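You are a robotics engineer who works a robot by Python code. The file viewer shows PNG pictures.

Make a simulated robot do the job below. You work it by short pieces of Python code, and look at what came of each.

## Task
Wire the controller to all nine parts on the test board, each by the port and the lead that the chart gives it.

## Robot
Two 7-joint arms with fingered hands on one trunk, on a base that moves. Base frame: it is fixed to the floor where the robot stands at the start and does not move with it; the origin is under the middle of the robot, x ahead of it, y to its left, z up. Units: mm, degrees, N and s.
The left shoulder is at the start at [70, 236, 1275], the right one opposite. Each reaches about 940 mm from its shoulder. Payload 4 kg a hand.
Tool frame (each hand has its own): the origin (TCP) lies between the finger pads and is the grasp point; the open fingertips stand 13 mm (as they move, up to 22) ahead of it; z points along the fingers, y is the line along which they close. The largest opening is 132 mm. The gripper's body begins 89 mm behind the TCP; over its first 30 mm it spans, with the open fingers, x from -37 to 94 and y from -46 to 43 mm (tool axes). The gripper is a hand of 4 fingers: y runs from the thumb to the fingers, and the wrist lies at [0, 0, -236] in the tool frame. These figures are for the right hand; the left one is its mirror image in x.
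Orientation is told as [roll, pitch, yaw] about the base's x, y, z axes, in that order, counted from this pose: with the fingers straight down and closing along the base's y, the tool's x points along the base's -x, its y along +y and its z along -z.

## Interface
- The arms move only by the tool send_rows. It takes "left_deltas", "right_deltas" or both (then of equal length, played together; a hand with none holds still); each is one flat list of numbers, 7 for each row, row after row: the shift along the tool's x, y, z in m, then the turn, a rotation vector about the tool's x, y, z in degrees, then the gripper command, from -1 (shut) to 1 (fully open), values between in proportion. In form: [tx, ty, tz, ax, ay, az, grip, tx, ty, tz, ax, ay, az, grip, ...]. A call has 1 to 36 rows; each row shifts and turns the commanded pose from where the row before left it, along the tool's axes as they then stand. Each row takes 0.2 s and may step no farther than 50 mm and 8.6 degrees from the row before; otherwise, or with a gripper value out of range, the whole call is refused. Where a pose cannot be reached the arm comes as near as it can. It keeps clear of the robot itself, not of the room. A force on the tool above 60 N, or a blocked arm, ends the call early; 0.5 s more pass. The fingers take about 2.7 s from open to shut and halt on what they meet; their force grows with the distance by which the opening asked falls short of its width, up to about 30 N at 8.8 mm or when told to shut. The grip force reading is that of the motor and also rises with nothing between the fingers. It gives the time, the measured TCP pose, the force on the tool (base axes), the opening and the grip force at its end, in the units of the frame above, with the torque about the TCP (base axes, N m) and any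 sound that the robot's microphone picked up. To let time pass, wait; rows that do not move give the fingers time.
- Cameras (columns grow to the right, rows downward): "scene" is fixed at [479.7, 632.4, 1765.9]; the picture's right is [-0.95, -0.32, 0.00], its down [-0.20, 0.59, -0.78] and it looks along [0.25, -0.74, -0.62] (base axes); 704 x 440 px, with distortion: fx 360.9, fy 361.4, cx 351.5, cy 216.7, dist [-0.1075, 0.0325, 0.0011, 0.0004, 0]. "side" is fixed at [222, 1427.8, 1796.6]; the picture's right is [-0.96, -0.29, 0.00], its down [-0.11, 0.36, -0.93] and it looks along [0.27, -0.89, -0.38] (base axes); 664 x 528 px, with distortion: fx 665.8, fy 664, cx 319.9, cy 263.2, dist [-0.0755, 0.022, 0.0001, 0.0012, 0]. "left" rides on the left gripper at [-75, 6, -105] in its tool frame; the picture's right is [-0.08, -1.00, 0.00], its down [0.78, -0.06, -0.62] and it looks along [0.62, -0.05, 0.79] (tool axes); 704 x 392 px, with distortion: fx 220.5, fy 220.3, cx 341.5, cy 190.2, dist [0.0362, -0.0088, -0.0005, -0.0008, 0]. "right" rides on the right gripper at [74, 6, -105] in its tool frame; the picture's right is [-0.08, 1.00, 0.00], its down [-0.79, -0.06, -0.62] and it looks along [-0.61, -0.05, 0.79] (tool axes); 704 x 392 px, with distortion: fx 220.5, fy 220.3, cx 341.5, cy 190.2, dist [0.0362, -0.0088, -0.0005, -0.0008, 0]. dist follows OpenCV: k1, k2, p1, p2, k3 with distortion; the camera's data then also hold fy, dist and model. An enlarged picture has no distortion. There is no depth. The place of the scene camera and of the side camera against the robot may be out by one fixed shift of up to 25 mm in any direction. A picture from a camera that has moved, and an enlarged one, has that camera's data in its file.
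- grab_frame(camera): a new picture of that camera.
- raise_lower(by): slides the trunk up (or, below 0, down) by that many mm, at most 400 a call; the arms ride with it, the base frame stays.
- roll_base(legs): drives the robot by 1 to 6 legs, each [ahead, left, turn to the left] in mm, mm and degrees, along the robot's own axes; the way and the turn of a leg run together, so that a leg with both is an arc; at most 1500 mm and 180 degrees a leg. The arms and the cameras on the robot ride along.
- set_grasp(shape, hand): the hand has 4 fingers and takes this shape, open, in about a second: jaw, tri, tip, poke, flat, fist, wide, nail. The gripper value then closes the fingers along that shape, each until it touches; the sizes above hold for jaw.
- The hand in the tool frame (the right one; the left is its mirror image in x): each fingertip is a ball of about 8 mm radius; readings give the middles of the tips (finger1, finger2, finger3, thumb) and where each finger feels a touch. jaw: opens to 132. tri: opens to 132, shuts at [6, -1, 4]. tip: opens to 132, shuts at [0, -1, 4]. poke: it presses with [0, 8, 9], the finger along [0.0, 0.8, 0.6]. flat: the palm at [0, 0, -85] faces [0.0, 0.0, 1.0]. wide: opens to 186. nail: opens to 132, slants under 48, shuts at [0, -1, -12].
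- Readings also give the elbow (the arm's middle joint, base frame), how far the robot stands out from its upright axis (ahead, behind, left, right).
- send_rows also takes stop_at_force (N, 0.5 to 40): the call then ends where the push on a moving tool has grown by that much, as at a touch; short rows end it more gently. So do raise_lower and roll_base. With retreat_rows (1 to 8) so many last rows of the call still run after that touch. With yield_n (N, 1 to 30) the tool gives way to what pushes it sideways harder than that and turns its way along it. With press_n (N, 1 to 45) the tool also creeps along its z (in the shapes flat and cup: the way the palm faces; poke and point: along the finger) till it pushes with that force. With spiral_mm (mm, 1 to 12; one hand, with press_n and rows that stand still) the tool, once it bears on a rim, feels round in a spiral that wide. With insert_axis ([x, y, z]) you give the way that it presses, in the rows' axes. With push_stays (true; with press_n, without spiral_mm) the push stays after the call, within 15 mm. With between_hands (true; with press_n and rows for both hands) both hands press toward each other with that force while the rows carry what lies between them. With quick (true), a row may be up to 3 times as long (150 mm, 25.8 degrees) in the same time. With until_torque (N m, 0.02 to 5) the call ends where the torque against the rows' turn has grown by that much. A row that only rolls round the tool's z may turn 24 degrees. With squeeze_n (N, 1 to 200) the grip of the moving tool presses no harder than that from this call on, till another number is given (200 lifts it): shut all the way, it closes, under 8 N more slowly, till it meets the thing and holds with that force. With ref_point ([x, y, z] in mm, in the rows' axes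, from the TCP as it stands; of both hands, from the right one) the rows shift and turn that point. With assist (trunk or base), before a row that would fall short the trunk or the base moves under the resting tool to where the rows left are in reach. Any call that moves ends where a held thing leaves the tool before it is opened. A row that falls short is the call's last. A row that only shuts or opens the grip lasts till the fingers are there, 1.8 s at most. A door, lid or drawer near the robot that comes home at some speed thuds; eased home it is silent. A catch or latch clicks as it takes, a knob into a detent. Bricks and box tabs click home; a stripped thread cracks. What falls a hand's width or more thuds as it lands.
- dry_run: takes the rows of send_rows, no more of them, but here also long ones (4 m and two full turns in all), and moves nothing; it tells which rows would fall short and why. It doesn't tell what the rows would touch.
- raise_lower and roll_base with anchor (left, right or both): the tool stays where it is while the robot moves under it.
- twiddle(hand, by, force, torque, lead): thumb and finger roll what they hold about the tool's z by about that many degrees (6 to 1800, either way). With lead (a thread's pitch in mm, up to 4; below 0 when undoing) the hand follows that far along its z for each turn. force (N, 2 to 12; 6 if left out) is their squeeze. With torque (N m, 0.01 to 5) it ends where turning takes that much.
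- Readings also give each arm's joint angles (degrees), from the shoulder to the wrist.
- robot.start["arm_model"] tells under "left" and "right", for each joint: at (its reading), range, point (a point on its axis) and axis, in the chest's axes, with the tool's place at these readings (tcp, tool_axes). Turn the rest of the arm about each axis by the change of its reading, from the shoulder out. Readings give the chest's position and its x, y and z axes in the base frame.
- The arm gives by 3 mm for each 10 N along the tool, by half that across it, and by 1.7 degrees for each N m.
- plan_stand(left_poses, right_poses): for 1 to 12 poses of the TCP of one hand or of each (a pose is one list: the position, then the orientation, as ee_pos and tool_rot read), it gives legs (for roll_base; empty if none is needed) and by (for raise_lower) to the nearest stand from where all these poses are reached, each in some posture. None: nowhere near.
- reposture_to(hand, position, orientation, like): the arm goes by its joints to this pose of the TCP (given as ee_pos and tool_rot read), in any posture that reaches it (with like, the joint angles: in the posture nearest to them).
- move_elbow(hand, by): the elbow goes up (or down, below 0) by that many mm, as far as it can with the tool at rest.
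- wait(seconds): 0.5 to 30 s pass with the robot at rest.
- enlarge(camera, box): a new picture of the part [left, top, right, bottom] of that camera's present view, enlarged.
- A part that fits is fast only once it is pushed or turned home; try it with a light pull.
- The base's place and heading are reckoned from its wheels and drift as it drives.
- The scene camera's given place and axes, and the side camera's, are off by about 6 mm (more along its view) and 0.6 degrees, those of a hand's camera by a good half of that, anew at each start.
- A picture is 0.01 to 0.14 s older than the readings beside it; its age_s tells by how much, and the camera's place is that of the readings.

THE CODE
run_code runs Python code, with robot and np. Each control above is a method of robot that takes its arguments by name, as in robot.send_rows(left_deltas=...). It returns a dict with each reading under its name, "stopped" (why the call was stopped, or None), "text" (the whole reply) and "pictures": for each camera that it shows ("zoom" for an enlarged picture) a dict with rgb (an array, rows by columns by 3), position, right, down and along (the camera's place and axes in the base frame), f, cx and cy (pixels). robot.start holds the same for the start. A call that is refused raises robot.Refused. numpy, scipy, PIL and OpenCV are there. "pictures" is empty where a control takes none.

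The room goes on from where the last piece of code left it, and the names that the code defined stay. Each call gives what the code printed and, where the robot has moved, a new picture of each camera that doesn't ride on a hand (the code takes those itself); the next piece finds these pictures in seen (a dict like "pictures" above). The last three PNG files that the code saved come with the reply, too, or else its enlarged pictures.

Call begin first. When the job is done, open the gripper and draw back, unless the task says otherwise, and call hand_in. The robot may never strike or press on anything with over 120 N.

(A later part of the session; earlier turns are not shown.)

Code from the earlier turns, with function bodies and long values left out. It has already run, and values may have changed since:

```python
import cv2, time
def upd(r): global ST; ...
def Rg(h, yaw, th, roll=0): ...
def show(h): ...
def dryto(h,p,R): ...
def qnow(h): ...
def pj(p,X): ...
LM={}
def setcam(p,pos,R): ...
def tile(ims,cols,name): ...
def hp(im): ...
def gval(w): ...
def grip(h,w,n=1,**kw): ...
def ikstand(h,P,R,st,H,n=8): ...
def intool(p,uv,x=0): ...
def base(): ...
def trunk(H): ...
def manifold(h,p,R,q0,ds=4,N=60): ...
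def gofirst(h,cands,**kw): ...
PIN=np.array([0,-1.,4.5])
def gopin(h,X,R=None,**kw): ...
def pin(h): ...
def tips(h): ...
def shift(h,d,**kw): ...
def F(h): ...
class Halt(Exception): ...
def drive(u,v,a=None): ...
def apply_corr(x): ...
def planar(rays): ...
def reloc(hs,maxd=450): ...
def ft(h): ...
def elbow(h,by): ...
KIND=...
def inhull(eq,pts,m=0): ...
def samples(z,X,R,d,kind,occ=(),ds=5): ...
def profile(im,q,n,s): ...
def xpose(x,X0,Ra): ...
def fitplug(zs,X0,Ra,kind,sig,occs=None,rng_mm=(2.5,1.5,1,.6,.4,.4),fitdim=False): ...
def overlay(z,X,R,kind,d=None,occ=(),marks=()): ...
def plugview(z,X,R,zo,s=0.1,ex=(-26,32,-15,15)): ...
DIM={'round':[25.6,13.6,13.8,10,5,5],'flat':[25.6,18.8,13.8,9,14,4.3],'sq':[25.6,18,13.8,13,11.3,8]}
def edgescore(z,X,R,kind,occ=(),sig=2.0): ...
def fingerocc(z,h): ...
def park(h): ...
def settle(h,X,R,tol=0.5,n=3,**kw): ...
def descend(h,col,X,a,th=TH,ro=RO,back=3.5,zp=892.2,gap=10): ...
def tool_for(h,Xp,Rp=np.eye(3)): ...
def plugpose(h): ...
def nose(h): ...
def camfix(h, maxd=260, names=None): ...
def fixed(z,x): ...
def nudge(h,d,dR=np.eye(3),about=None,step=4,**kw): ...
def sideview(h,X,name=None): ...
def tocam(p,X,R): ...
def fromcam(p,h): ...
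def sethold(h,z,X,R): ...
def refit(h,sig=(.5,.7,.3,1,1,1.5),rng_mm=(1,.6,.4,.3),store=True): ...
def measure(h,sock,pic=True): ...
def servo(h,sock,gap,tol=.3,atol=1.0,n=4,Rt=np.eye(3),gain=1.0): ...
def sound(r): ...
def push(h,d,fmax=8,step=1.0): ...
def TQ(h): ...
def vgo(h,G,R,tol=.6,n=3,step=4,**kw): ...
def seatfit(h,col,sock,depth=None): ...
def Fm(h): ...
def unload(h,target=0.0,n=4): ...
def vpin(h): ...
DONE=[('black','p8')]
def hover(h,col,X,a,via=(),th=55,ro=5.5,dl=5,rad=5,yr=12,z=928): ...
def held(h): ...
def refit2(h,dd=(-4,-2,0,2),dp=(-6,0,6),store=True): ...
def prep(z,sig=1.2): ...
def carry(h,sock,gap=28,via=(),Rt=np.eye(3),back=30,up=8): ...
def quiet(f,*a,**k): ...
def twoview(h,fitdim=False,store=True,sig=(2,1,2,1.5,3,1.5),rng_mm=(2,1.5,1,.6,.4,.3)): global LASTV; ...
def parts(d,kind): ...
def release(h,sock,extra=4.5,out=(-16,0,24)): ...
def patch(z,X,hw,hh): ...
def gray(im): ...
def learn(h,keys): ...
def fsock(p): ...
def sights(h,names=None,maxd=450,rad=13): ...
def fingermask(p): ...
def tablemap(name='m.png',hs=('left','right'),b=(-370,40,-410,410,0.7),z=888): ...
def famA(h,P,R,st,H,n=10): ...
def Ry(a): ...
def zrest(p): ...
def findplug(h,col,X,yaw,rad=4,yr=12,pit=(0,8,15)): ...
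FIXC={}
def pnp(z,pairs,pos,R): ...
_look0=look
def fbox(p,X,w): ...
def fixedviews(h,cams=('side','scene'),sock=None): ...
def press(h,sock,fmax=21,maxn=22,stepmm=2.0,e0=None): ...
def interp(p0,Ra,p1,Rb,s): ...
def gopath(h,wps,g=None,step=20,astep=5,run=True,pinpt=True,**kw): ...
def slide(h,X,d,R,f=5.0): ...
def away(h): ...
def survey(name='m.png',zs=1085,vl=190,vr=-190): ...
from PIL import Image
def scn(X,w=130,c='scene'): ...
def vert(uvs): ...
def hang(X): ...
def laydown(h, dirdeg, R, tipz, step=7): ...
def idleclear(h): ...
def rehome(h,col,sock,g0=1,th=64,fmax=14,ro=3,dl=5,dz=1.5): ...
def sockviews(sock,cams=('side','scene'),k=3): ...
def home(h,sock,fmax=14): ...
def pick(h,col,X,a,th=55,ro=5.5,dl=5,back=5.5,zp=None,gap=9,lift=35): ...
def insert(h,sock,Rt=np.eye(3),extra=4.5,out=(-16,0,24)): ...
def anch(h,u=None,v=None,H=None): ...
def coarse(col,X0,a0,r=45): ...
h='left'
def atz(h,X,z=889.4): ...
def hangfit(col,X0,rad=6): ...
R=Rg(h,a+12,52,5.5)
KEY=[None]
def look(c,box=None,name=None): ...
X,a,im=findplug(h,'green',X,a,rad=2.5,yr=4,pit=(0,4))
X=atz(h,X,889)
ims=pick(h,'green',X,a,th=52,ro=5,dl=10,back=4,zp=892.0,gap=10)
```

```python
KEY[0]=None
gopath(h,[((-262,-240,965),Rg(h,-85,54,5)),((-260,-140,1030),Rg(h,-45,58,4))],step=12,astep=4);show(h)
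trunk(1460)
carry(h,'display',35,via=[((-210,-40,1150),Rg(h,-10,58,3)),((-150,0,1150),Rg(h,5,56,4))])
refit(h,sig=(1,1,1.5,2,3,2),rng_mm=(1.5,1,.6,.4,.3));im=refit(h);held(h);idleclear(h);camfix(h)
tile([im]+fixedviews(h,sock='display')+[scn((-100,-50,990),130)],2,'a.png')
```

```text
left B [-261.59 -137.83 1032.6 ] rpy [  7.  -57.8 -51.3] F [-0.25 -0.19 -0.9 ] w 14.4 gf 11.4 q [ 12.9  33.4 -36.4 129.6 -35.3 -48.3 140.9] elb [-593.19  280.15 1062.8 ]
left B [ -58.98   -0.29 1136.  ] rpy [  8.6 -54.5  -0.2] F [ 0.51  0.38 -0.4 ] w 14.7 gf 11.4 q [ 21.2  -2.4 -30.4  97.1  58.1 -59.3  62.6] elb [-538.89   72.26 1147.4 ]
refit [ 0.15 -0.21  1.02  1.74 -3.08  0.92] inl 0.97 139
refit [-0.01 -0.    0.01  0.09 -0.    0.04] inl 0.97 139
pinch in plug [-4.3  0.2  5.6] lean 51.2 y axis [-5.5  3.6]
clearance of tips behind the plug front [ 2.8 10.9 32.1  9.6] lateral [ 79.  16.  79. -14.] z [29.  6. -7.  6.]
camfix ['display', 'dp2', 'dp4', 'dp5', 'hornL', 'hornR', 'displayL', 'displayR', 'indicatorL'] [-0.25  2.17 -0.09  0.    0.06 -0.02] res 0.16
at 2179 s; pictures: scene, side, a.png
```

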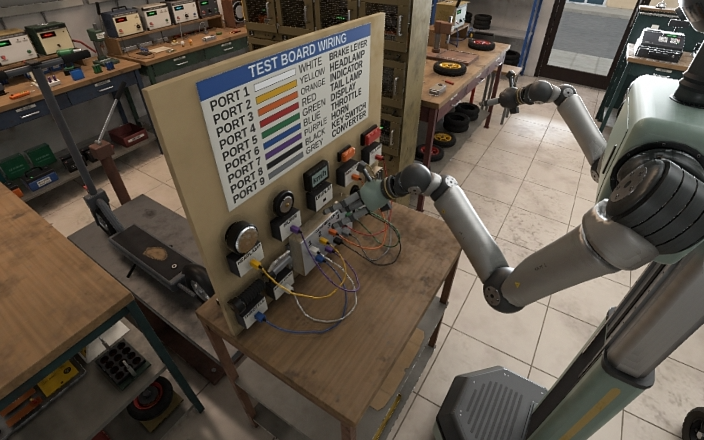

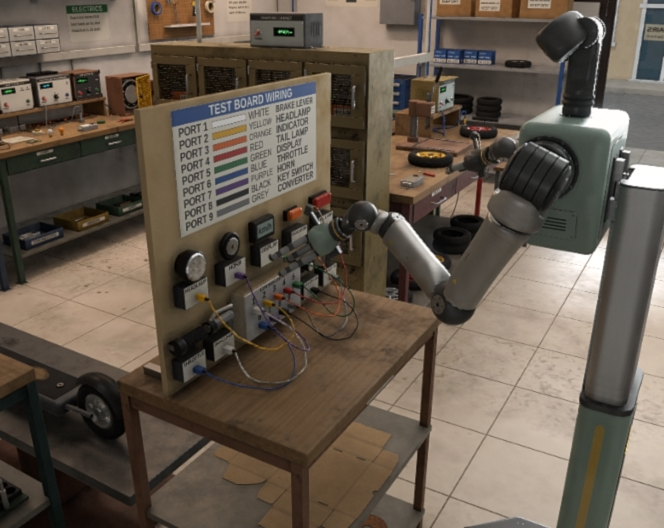

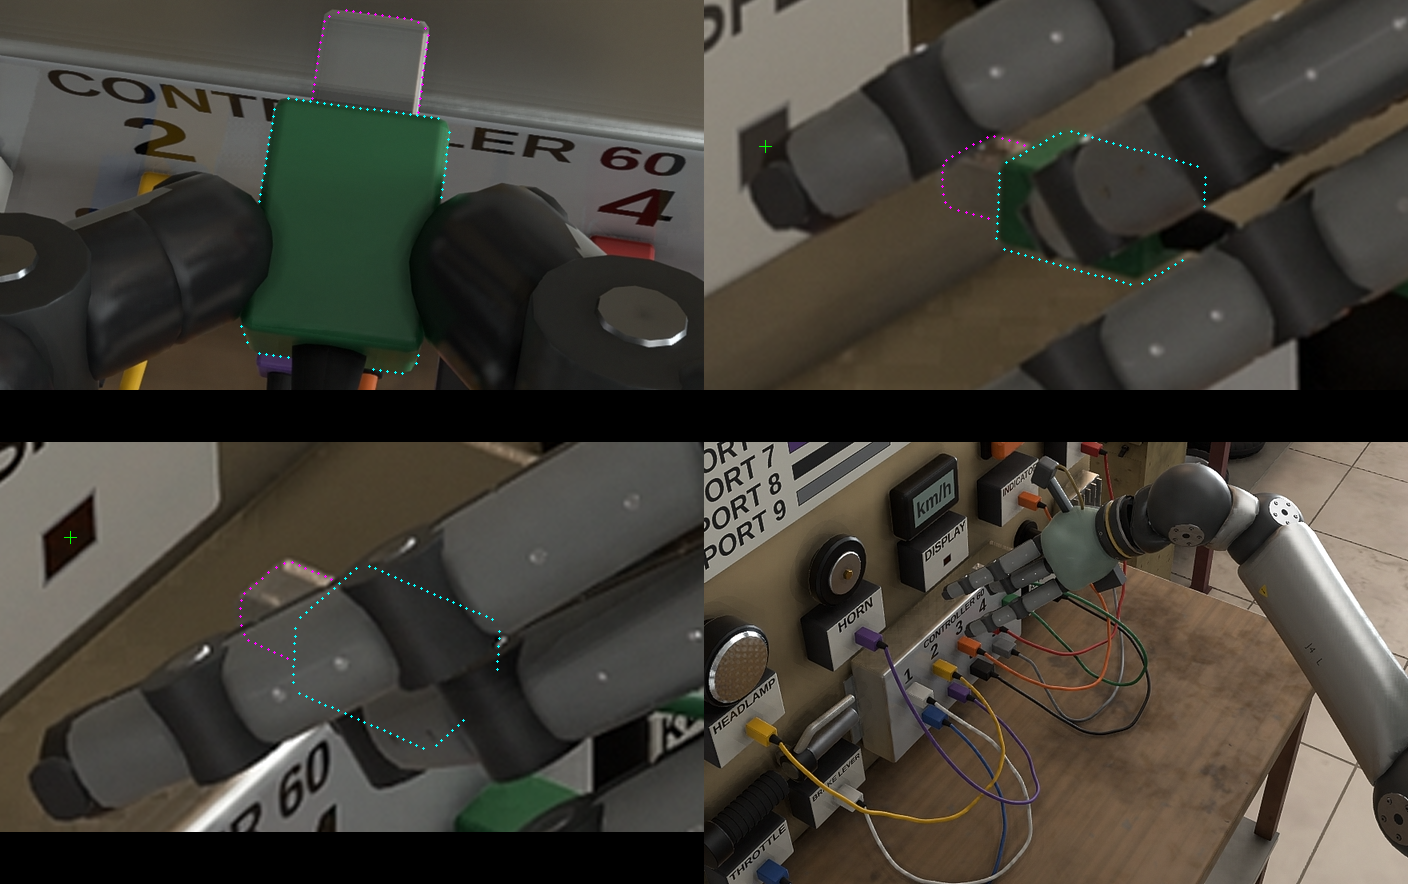

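```python
servo(h,'display',25,tol=1.2,n=2);refit(h,sig=(1,1,1,2,3,2));held(h)
insert(h,'display')
```

```text
tip [-36.15   0.62   3.92] rpy [ 1.7 -3.2  1. ] F [ 0.5  0.4 -0.4] fix [-0.2  2.2 -0.1] 9
 tip [-24.68  -0.15  -0.28] rpy [0.  0.1 0.1] F [-1.1 -0.1 -0.2] fix [-0.1  1.4  0.6] 9
refit [ 0.01  0.   -0.03  0.04 -0.14  0.03] inl 0.99 138
pinch in plug [-4.3  0.2  5.6] lean 51.0 y axis [-5.4  3.5]
 tip [-24.67  -0.13  -0.24] rpy [ 0.1 -0.1  0.1] F [-1.1 -0.1 -0.2] fix [-0.1  1.4  0.6] 9
 tip [-11.85   0.12  -0.12] rpy [ 0.  -0.2  0.1] F [ 0.3  0.1 -0.7] fix [0.  1.4 0.6] 5
 tip [-11.85   0.12  -0.12] rpy [ 0.  -0.2  0.1] F [ 0.3  0.1 -0.7] fix [-0.   1.4  0.6] 5
 tip [-5.67  0.46 -0.07] rpy [ 0.  -0.1  0.1] F [-0.2 -0.6 -0.2] fix [-0.5  1.2 -0.1] 5
 tip [-3.49 -0.17 -0.09] rpy [ 0.  -0.2  0.1] F [0.9 0.5 0. ] fix [-0.2  2.4  0.2] 5
 0 d -1.7/13 v -0.3 z -0.0 F [0.5 0.2 0. ] Tz 0.01  
 1 d 0.1/13 v 0.5 z 0.2 F [ 0.3 -0.1  0.4] Tz 0.0  
 2 d 1.6/13 v -0.3 z 0.1 F [ 0.5 -0.6 -0.2] Tz 0.0  
 3 d 3.4/13 v 0.0 z 0.3 F [-1.7  0.3  0.1] Tz 0.01  
 4 d 4.6/13 v -0.0 z 0.7 F [-3.7  0.3  0.2] Tz -0.03  
 5 d 7.0/13 v 0.0 z -0.1 F [-2.8 -0.4  0.3] Tz 0.02  
 6 d 7.7/13 v -0.1 z 0.1 F [-4.9 -0.8  1.3] Tz -0.03  
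 7 d 8.8/13 v -0.1 z -0.0 F [-7.2  0.1  1.3] Tz -0.01  
 8 d 10.5/13 v -0.1 z -0.2 F [-11.8  -1.    1.8] Tz -0.01  
 9 d 13.8/13 v 0.0 z -0.6 F [-8.9 -0.7  0. ] Tz -0.02 ['heard: snap'] 
 pull [ 2.6 -0.2  0.3] depth 11.9
  home d 14.0 [-9.  -0.6  1.4]  
  home d 14.4 [-13.3   1.    0.6]  
  home d 14.7 [-15.6  -0.5   0. ]  
 open (22.8, 0.0) [-0.4 -1.3 -0.3]
 gap green display 0.2
SNAP True
at 2221 s; pictures: scene, side, a.png
```

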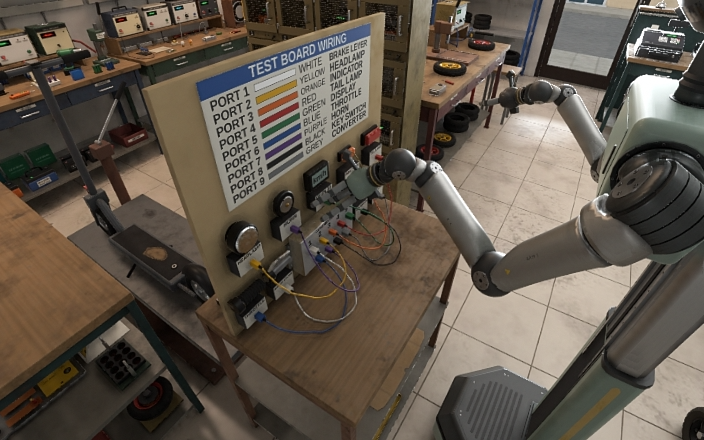

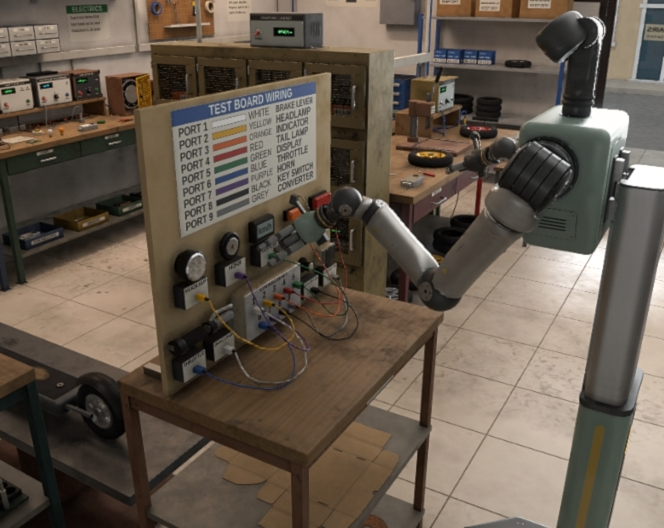

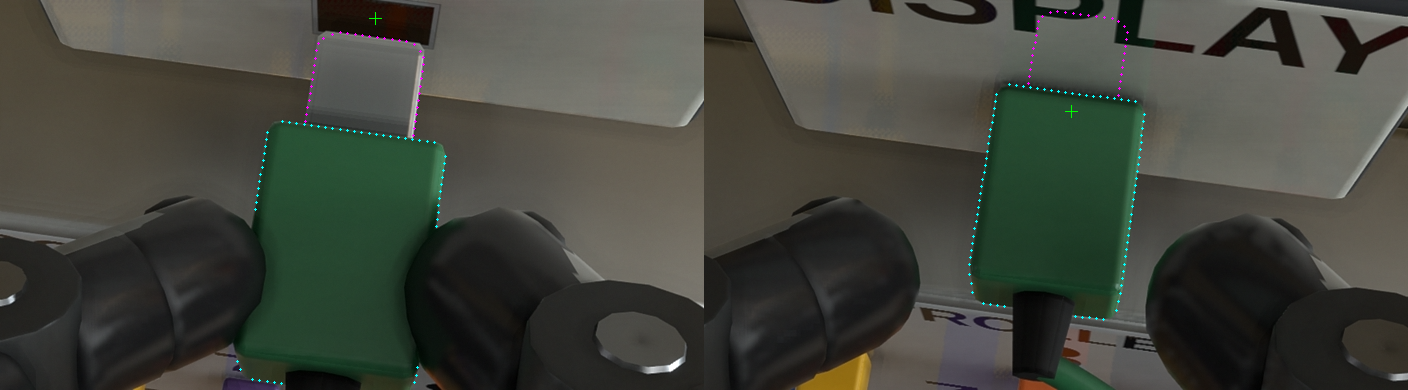

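```python
away(h)
gopath(h,[((-230,0,1215),Rg(h,0,68,0))],step=20,astep=6)
drive(-960,-130,0);upd(robot.wait(seconds=2));show('left');show('right')
WIRE=[('white','p1','brake'),('yellow','p2','headlamp'),('orange','p3','indicator'),('red','p4','tail'),('green','p5','display'),('blue','p6','throttle'),('purple','p7','horn'),('black','p8','key'),('grey','p9','conv')]
print(sorted(DONE)==sorted([(c,s) for c,p,q in WIRE for s in (p,q)]),len(DONE))
from PIL import ImageDraw
def seatviews(c):
    out=[];p=look(c)
    for col,pt,q in WIRE:
        for s in (pt,q):
            k=KIND[col];d=DIM[k];z=look(c,fbox(p,LM[s],56));best=[]
            for g in np.arange(-2,6,.2):
                sm,sc=samples(z,LM[s]-[d[0]/2+g,0,0],np.eye(3),d[:3]+[0.01,.5,.5],k,[],ds=1.5);sm=[t for t in sm if t[0]==0]
                qq=np.array([t[4] for t in sm]);n=np.array([t[5] for t in sm]);pr=profile(prep(z,.8),qq,n,np.array([-1.2,1.2]))
                best.append((np.sqrt(np.linalg.norm(pr[:,1]-pr[:,0],axis=1)).mean(),g))
            g=max(best)[1];cx=pj(z,LM[s]-[10,0,0]);kk=2.6
            m=np.array([[kk,0,117-kk*cx[0]],[0,kk,100-kk*cx[1]]]);im=Image.fromarray(cv2.warpAffine(np.ascontiguousarray(z['rgb']),m,(234,200),flags=cv2.INTER_CUBIC))
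            ImageDraw.Draw(im).text((4,4),f'{col} {s} {g:.1f}',fill=(255,255,0));out.append(np.array(im));GAP[(c,s)]=round(g,1)
    return out
GAP={}
tile(seatviews('side'),6,'a.png');tile(seatviews('scene'),6,'b.png')
for col,pt,q in WIRE: print(col,[(s,GAP[('side',s)],GAP[('scene',s)]) for s in (pt,q)])
p=look('side');Image.fromarray(look('side',[120,60,420,400])['rgb']).save('c.png')
```

```text
base [-955.07 -129.64    0.  ]
left B [-431.52    6.21 1215.8 ] rpy [ -0.2 -68.3   0.5] F [-0.6  -0.41  0.  ] w 22.8 gf 0.0 q [ -9.1  -2.6 -34.3 139.6  57.7 -48.5  46.3] elb [-919.25   73.69 1114.3 ]
right B [-425.84 -746.8  1231.2 ] rpy [ -0.1  61.9 152.6] F [ 0.73 -0.29  0.  ] w 38.0 gf 0.1 q [ -5.7  32.   45.  117.  -53.5 -52.8 153.3] elb [-895.37 -569.31 1178.3 ]
True 18
white [('p1', np.float64(-0.0), np.float64(0.2)), ('brake', np.float64(-0.4), np.float64(-0.4))]
yellow [('p2', np.float64(0.2), np.float64(-0.0)), ('headlamp', np.float64(0.4), np.float64(0.4))]
orange [('p3', np.float64(-0.0), np.float64(-0.0)), ('indicator', np.float64(-0.2), np.float64(-0.4))]
red [('p4', np.float64(0.2), np.float64(-0.2)), ('tail', np.float64(0.2), np.float64(0.2))]
green [('p5', np.float64(0.4), np.float64(0.2)), ('display', np.float64(-0.0), np.float64(-0.0))]
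blue [('p6', np.float64(-0.2), np.float64(-0.2)), ('throttle', np.float64(-0.0), np.float64(-0.2))]
purple [('p7', np.float64(-0.0), np.float64(-0.0)), ('horn', np.float64(-0.2), np.float64(-0.2))]
black [('p8', np.float64(0.4), np.float64(0.4)), ('key', np.float64(-0.2), np.float64(-0.0))]
grey [('p9', np.float64(-0.2), np.float64(0.2)), ('conv', np.float64(-0.0), np.float64(-0.0))]
at 2229 s; pictures: scene, side, a.png, b.png, c.png
```

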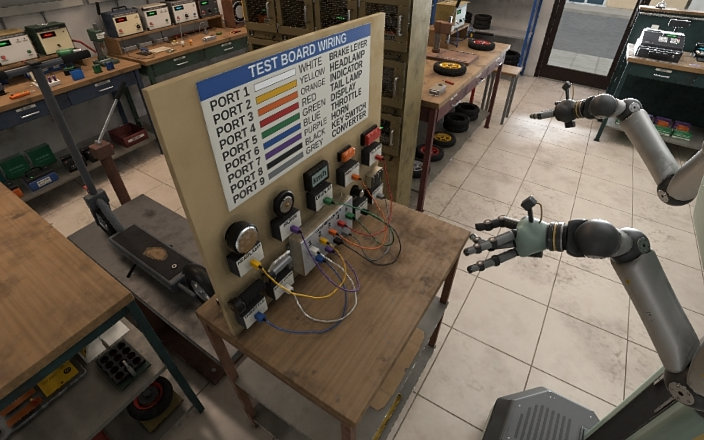

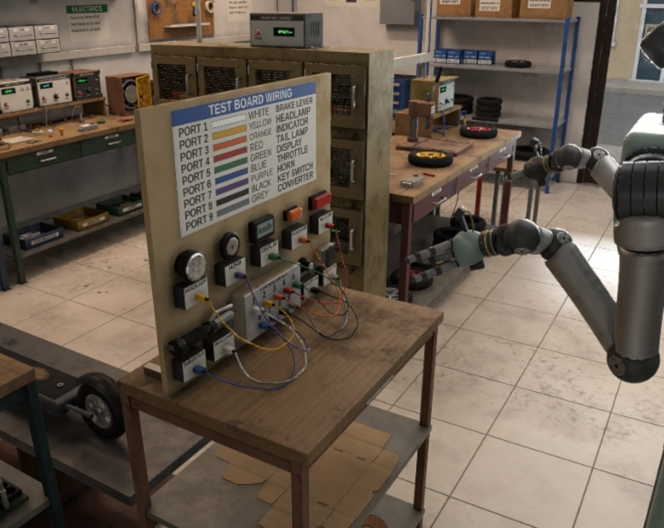

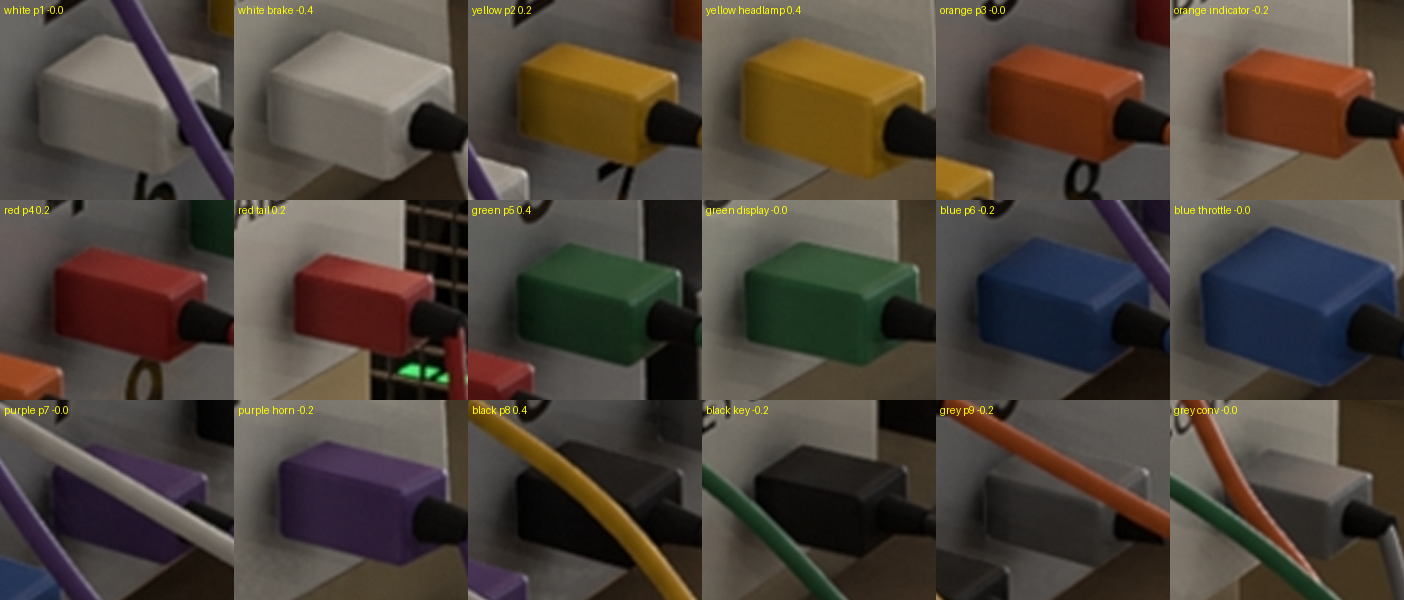

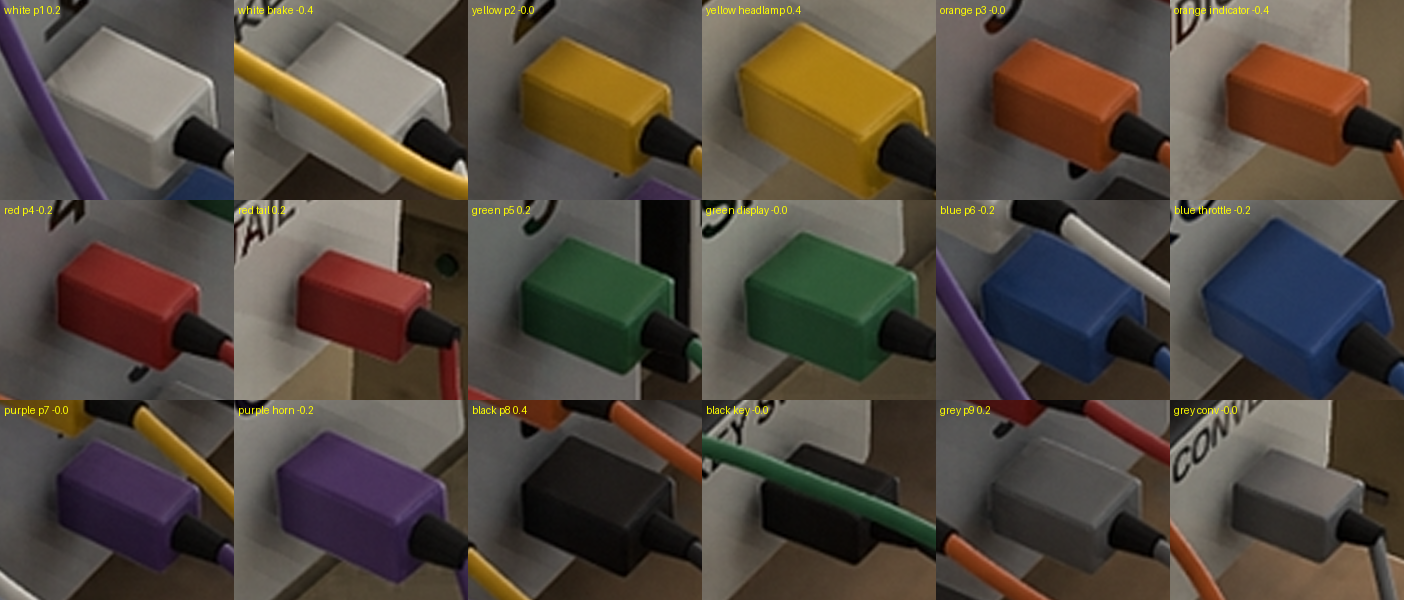

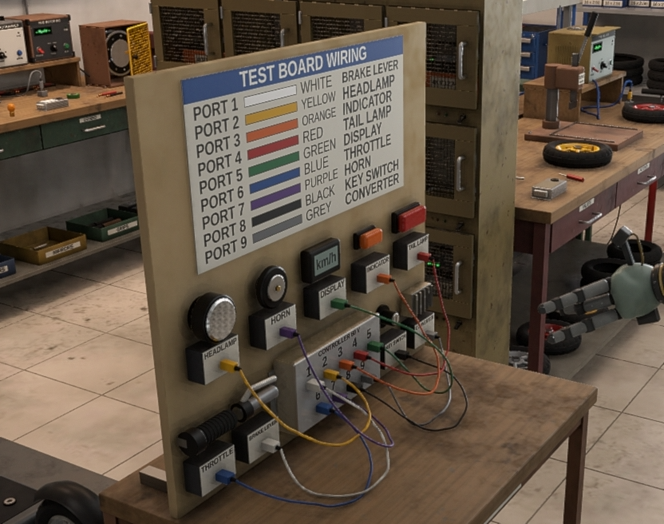

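```python
grip('left',132,2,squeeze_n=200);grip('right',132,2,squeeze_n=200);upd(robot.wait(seconds=3));show('left');show('right')
tile([scn((-40,0,1020),105)],1,'a.png')
```

```text
left B [-431.52    6.21 1215.8 ] rpy [ -0.2 -68.3   0.5] F [-0.29 -0.41 -0.1 ] w 131.7 gf 0.1 q [ -9.1  -2.6 -34.3 139.6  57.7 -48.5  46.3] elb [-919.25   73.69 1114.3 ]
right B [-425.84 -746.8  1231.2 ] rpy [ -0.1  61.9 152.6] F [-0.41  0.29 -0.6 ] w 131.8 gf 0.1 q [ -5.7  32.   45.  117.  -53.5 -52.8 153.3] elb [-889.26 -568.06 1178.6 ]
at 2237 s; pictures: scene, side, a.png
```

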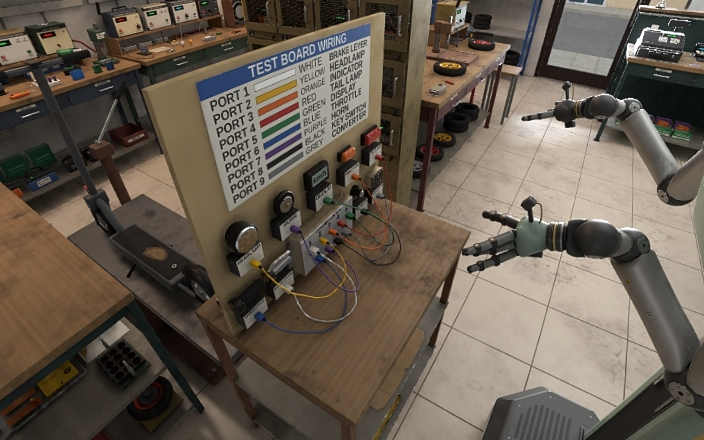

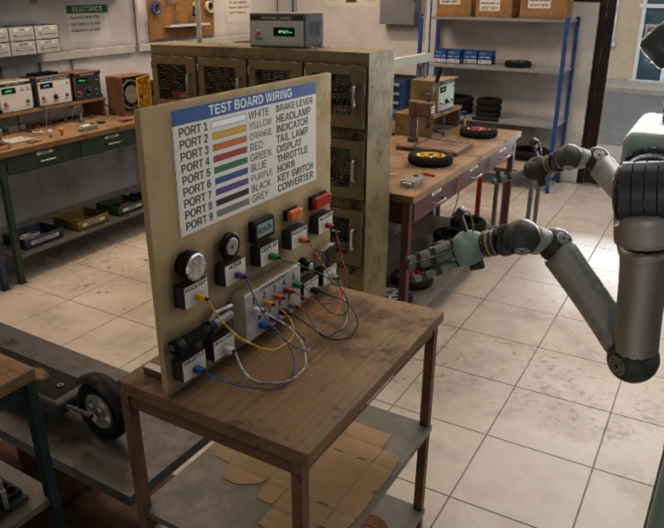

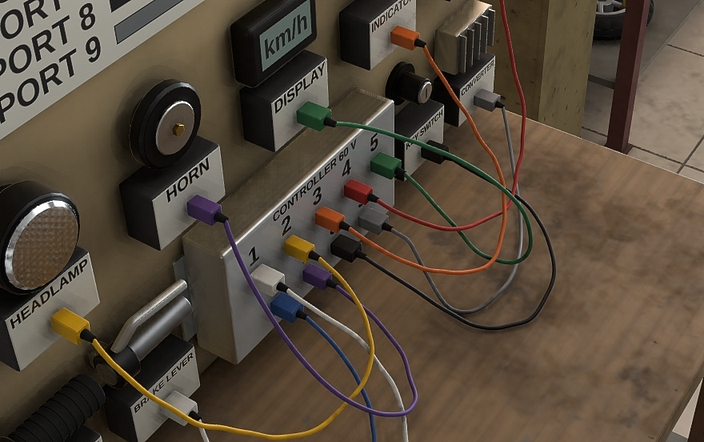

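Request:
hand_in()

```text
Handed in.
```

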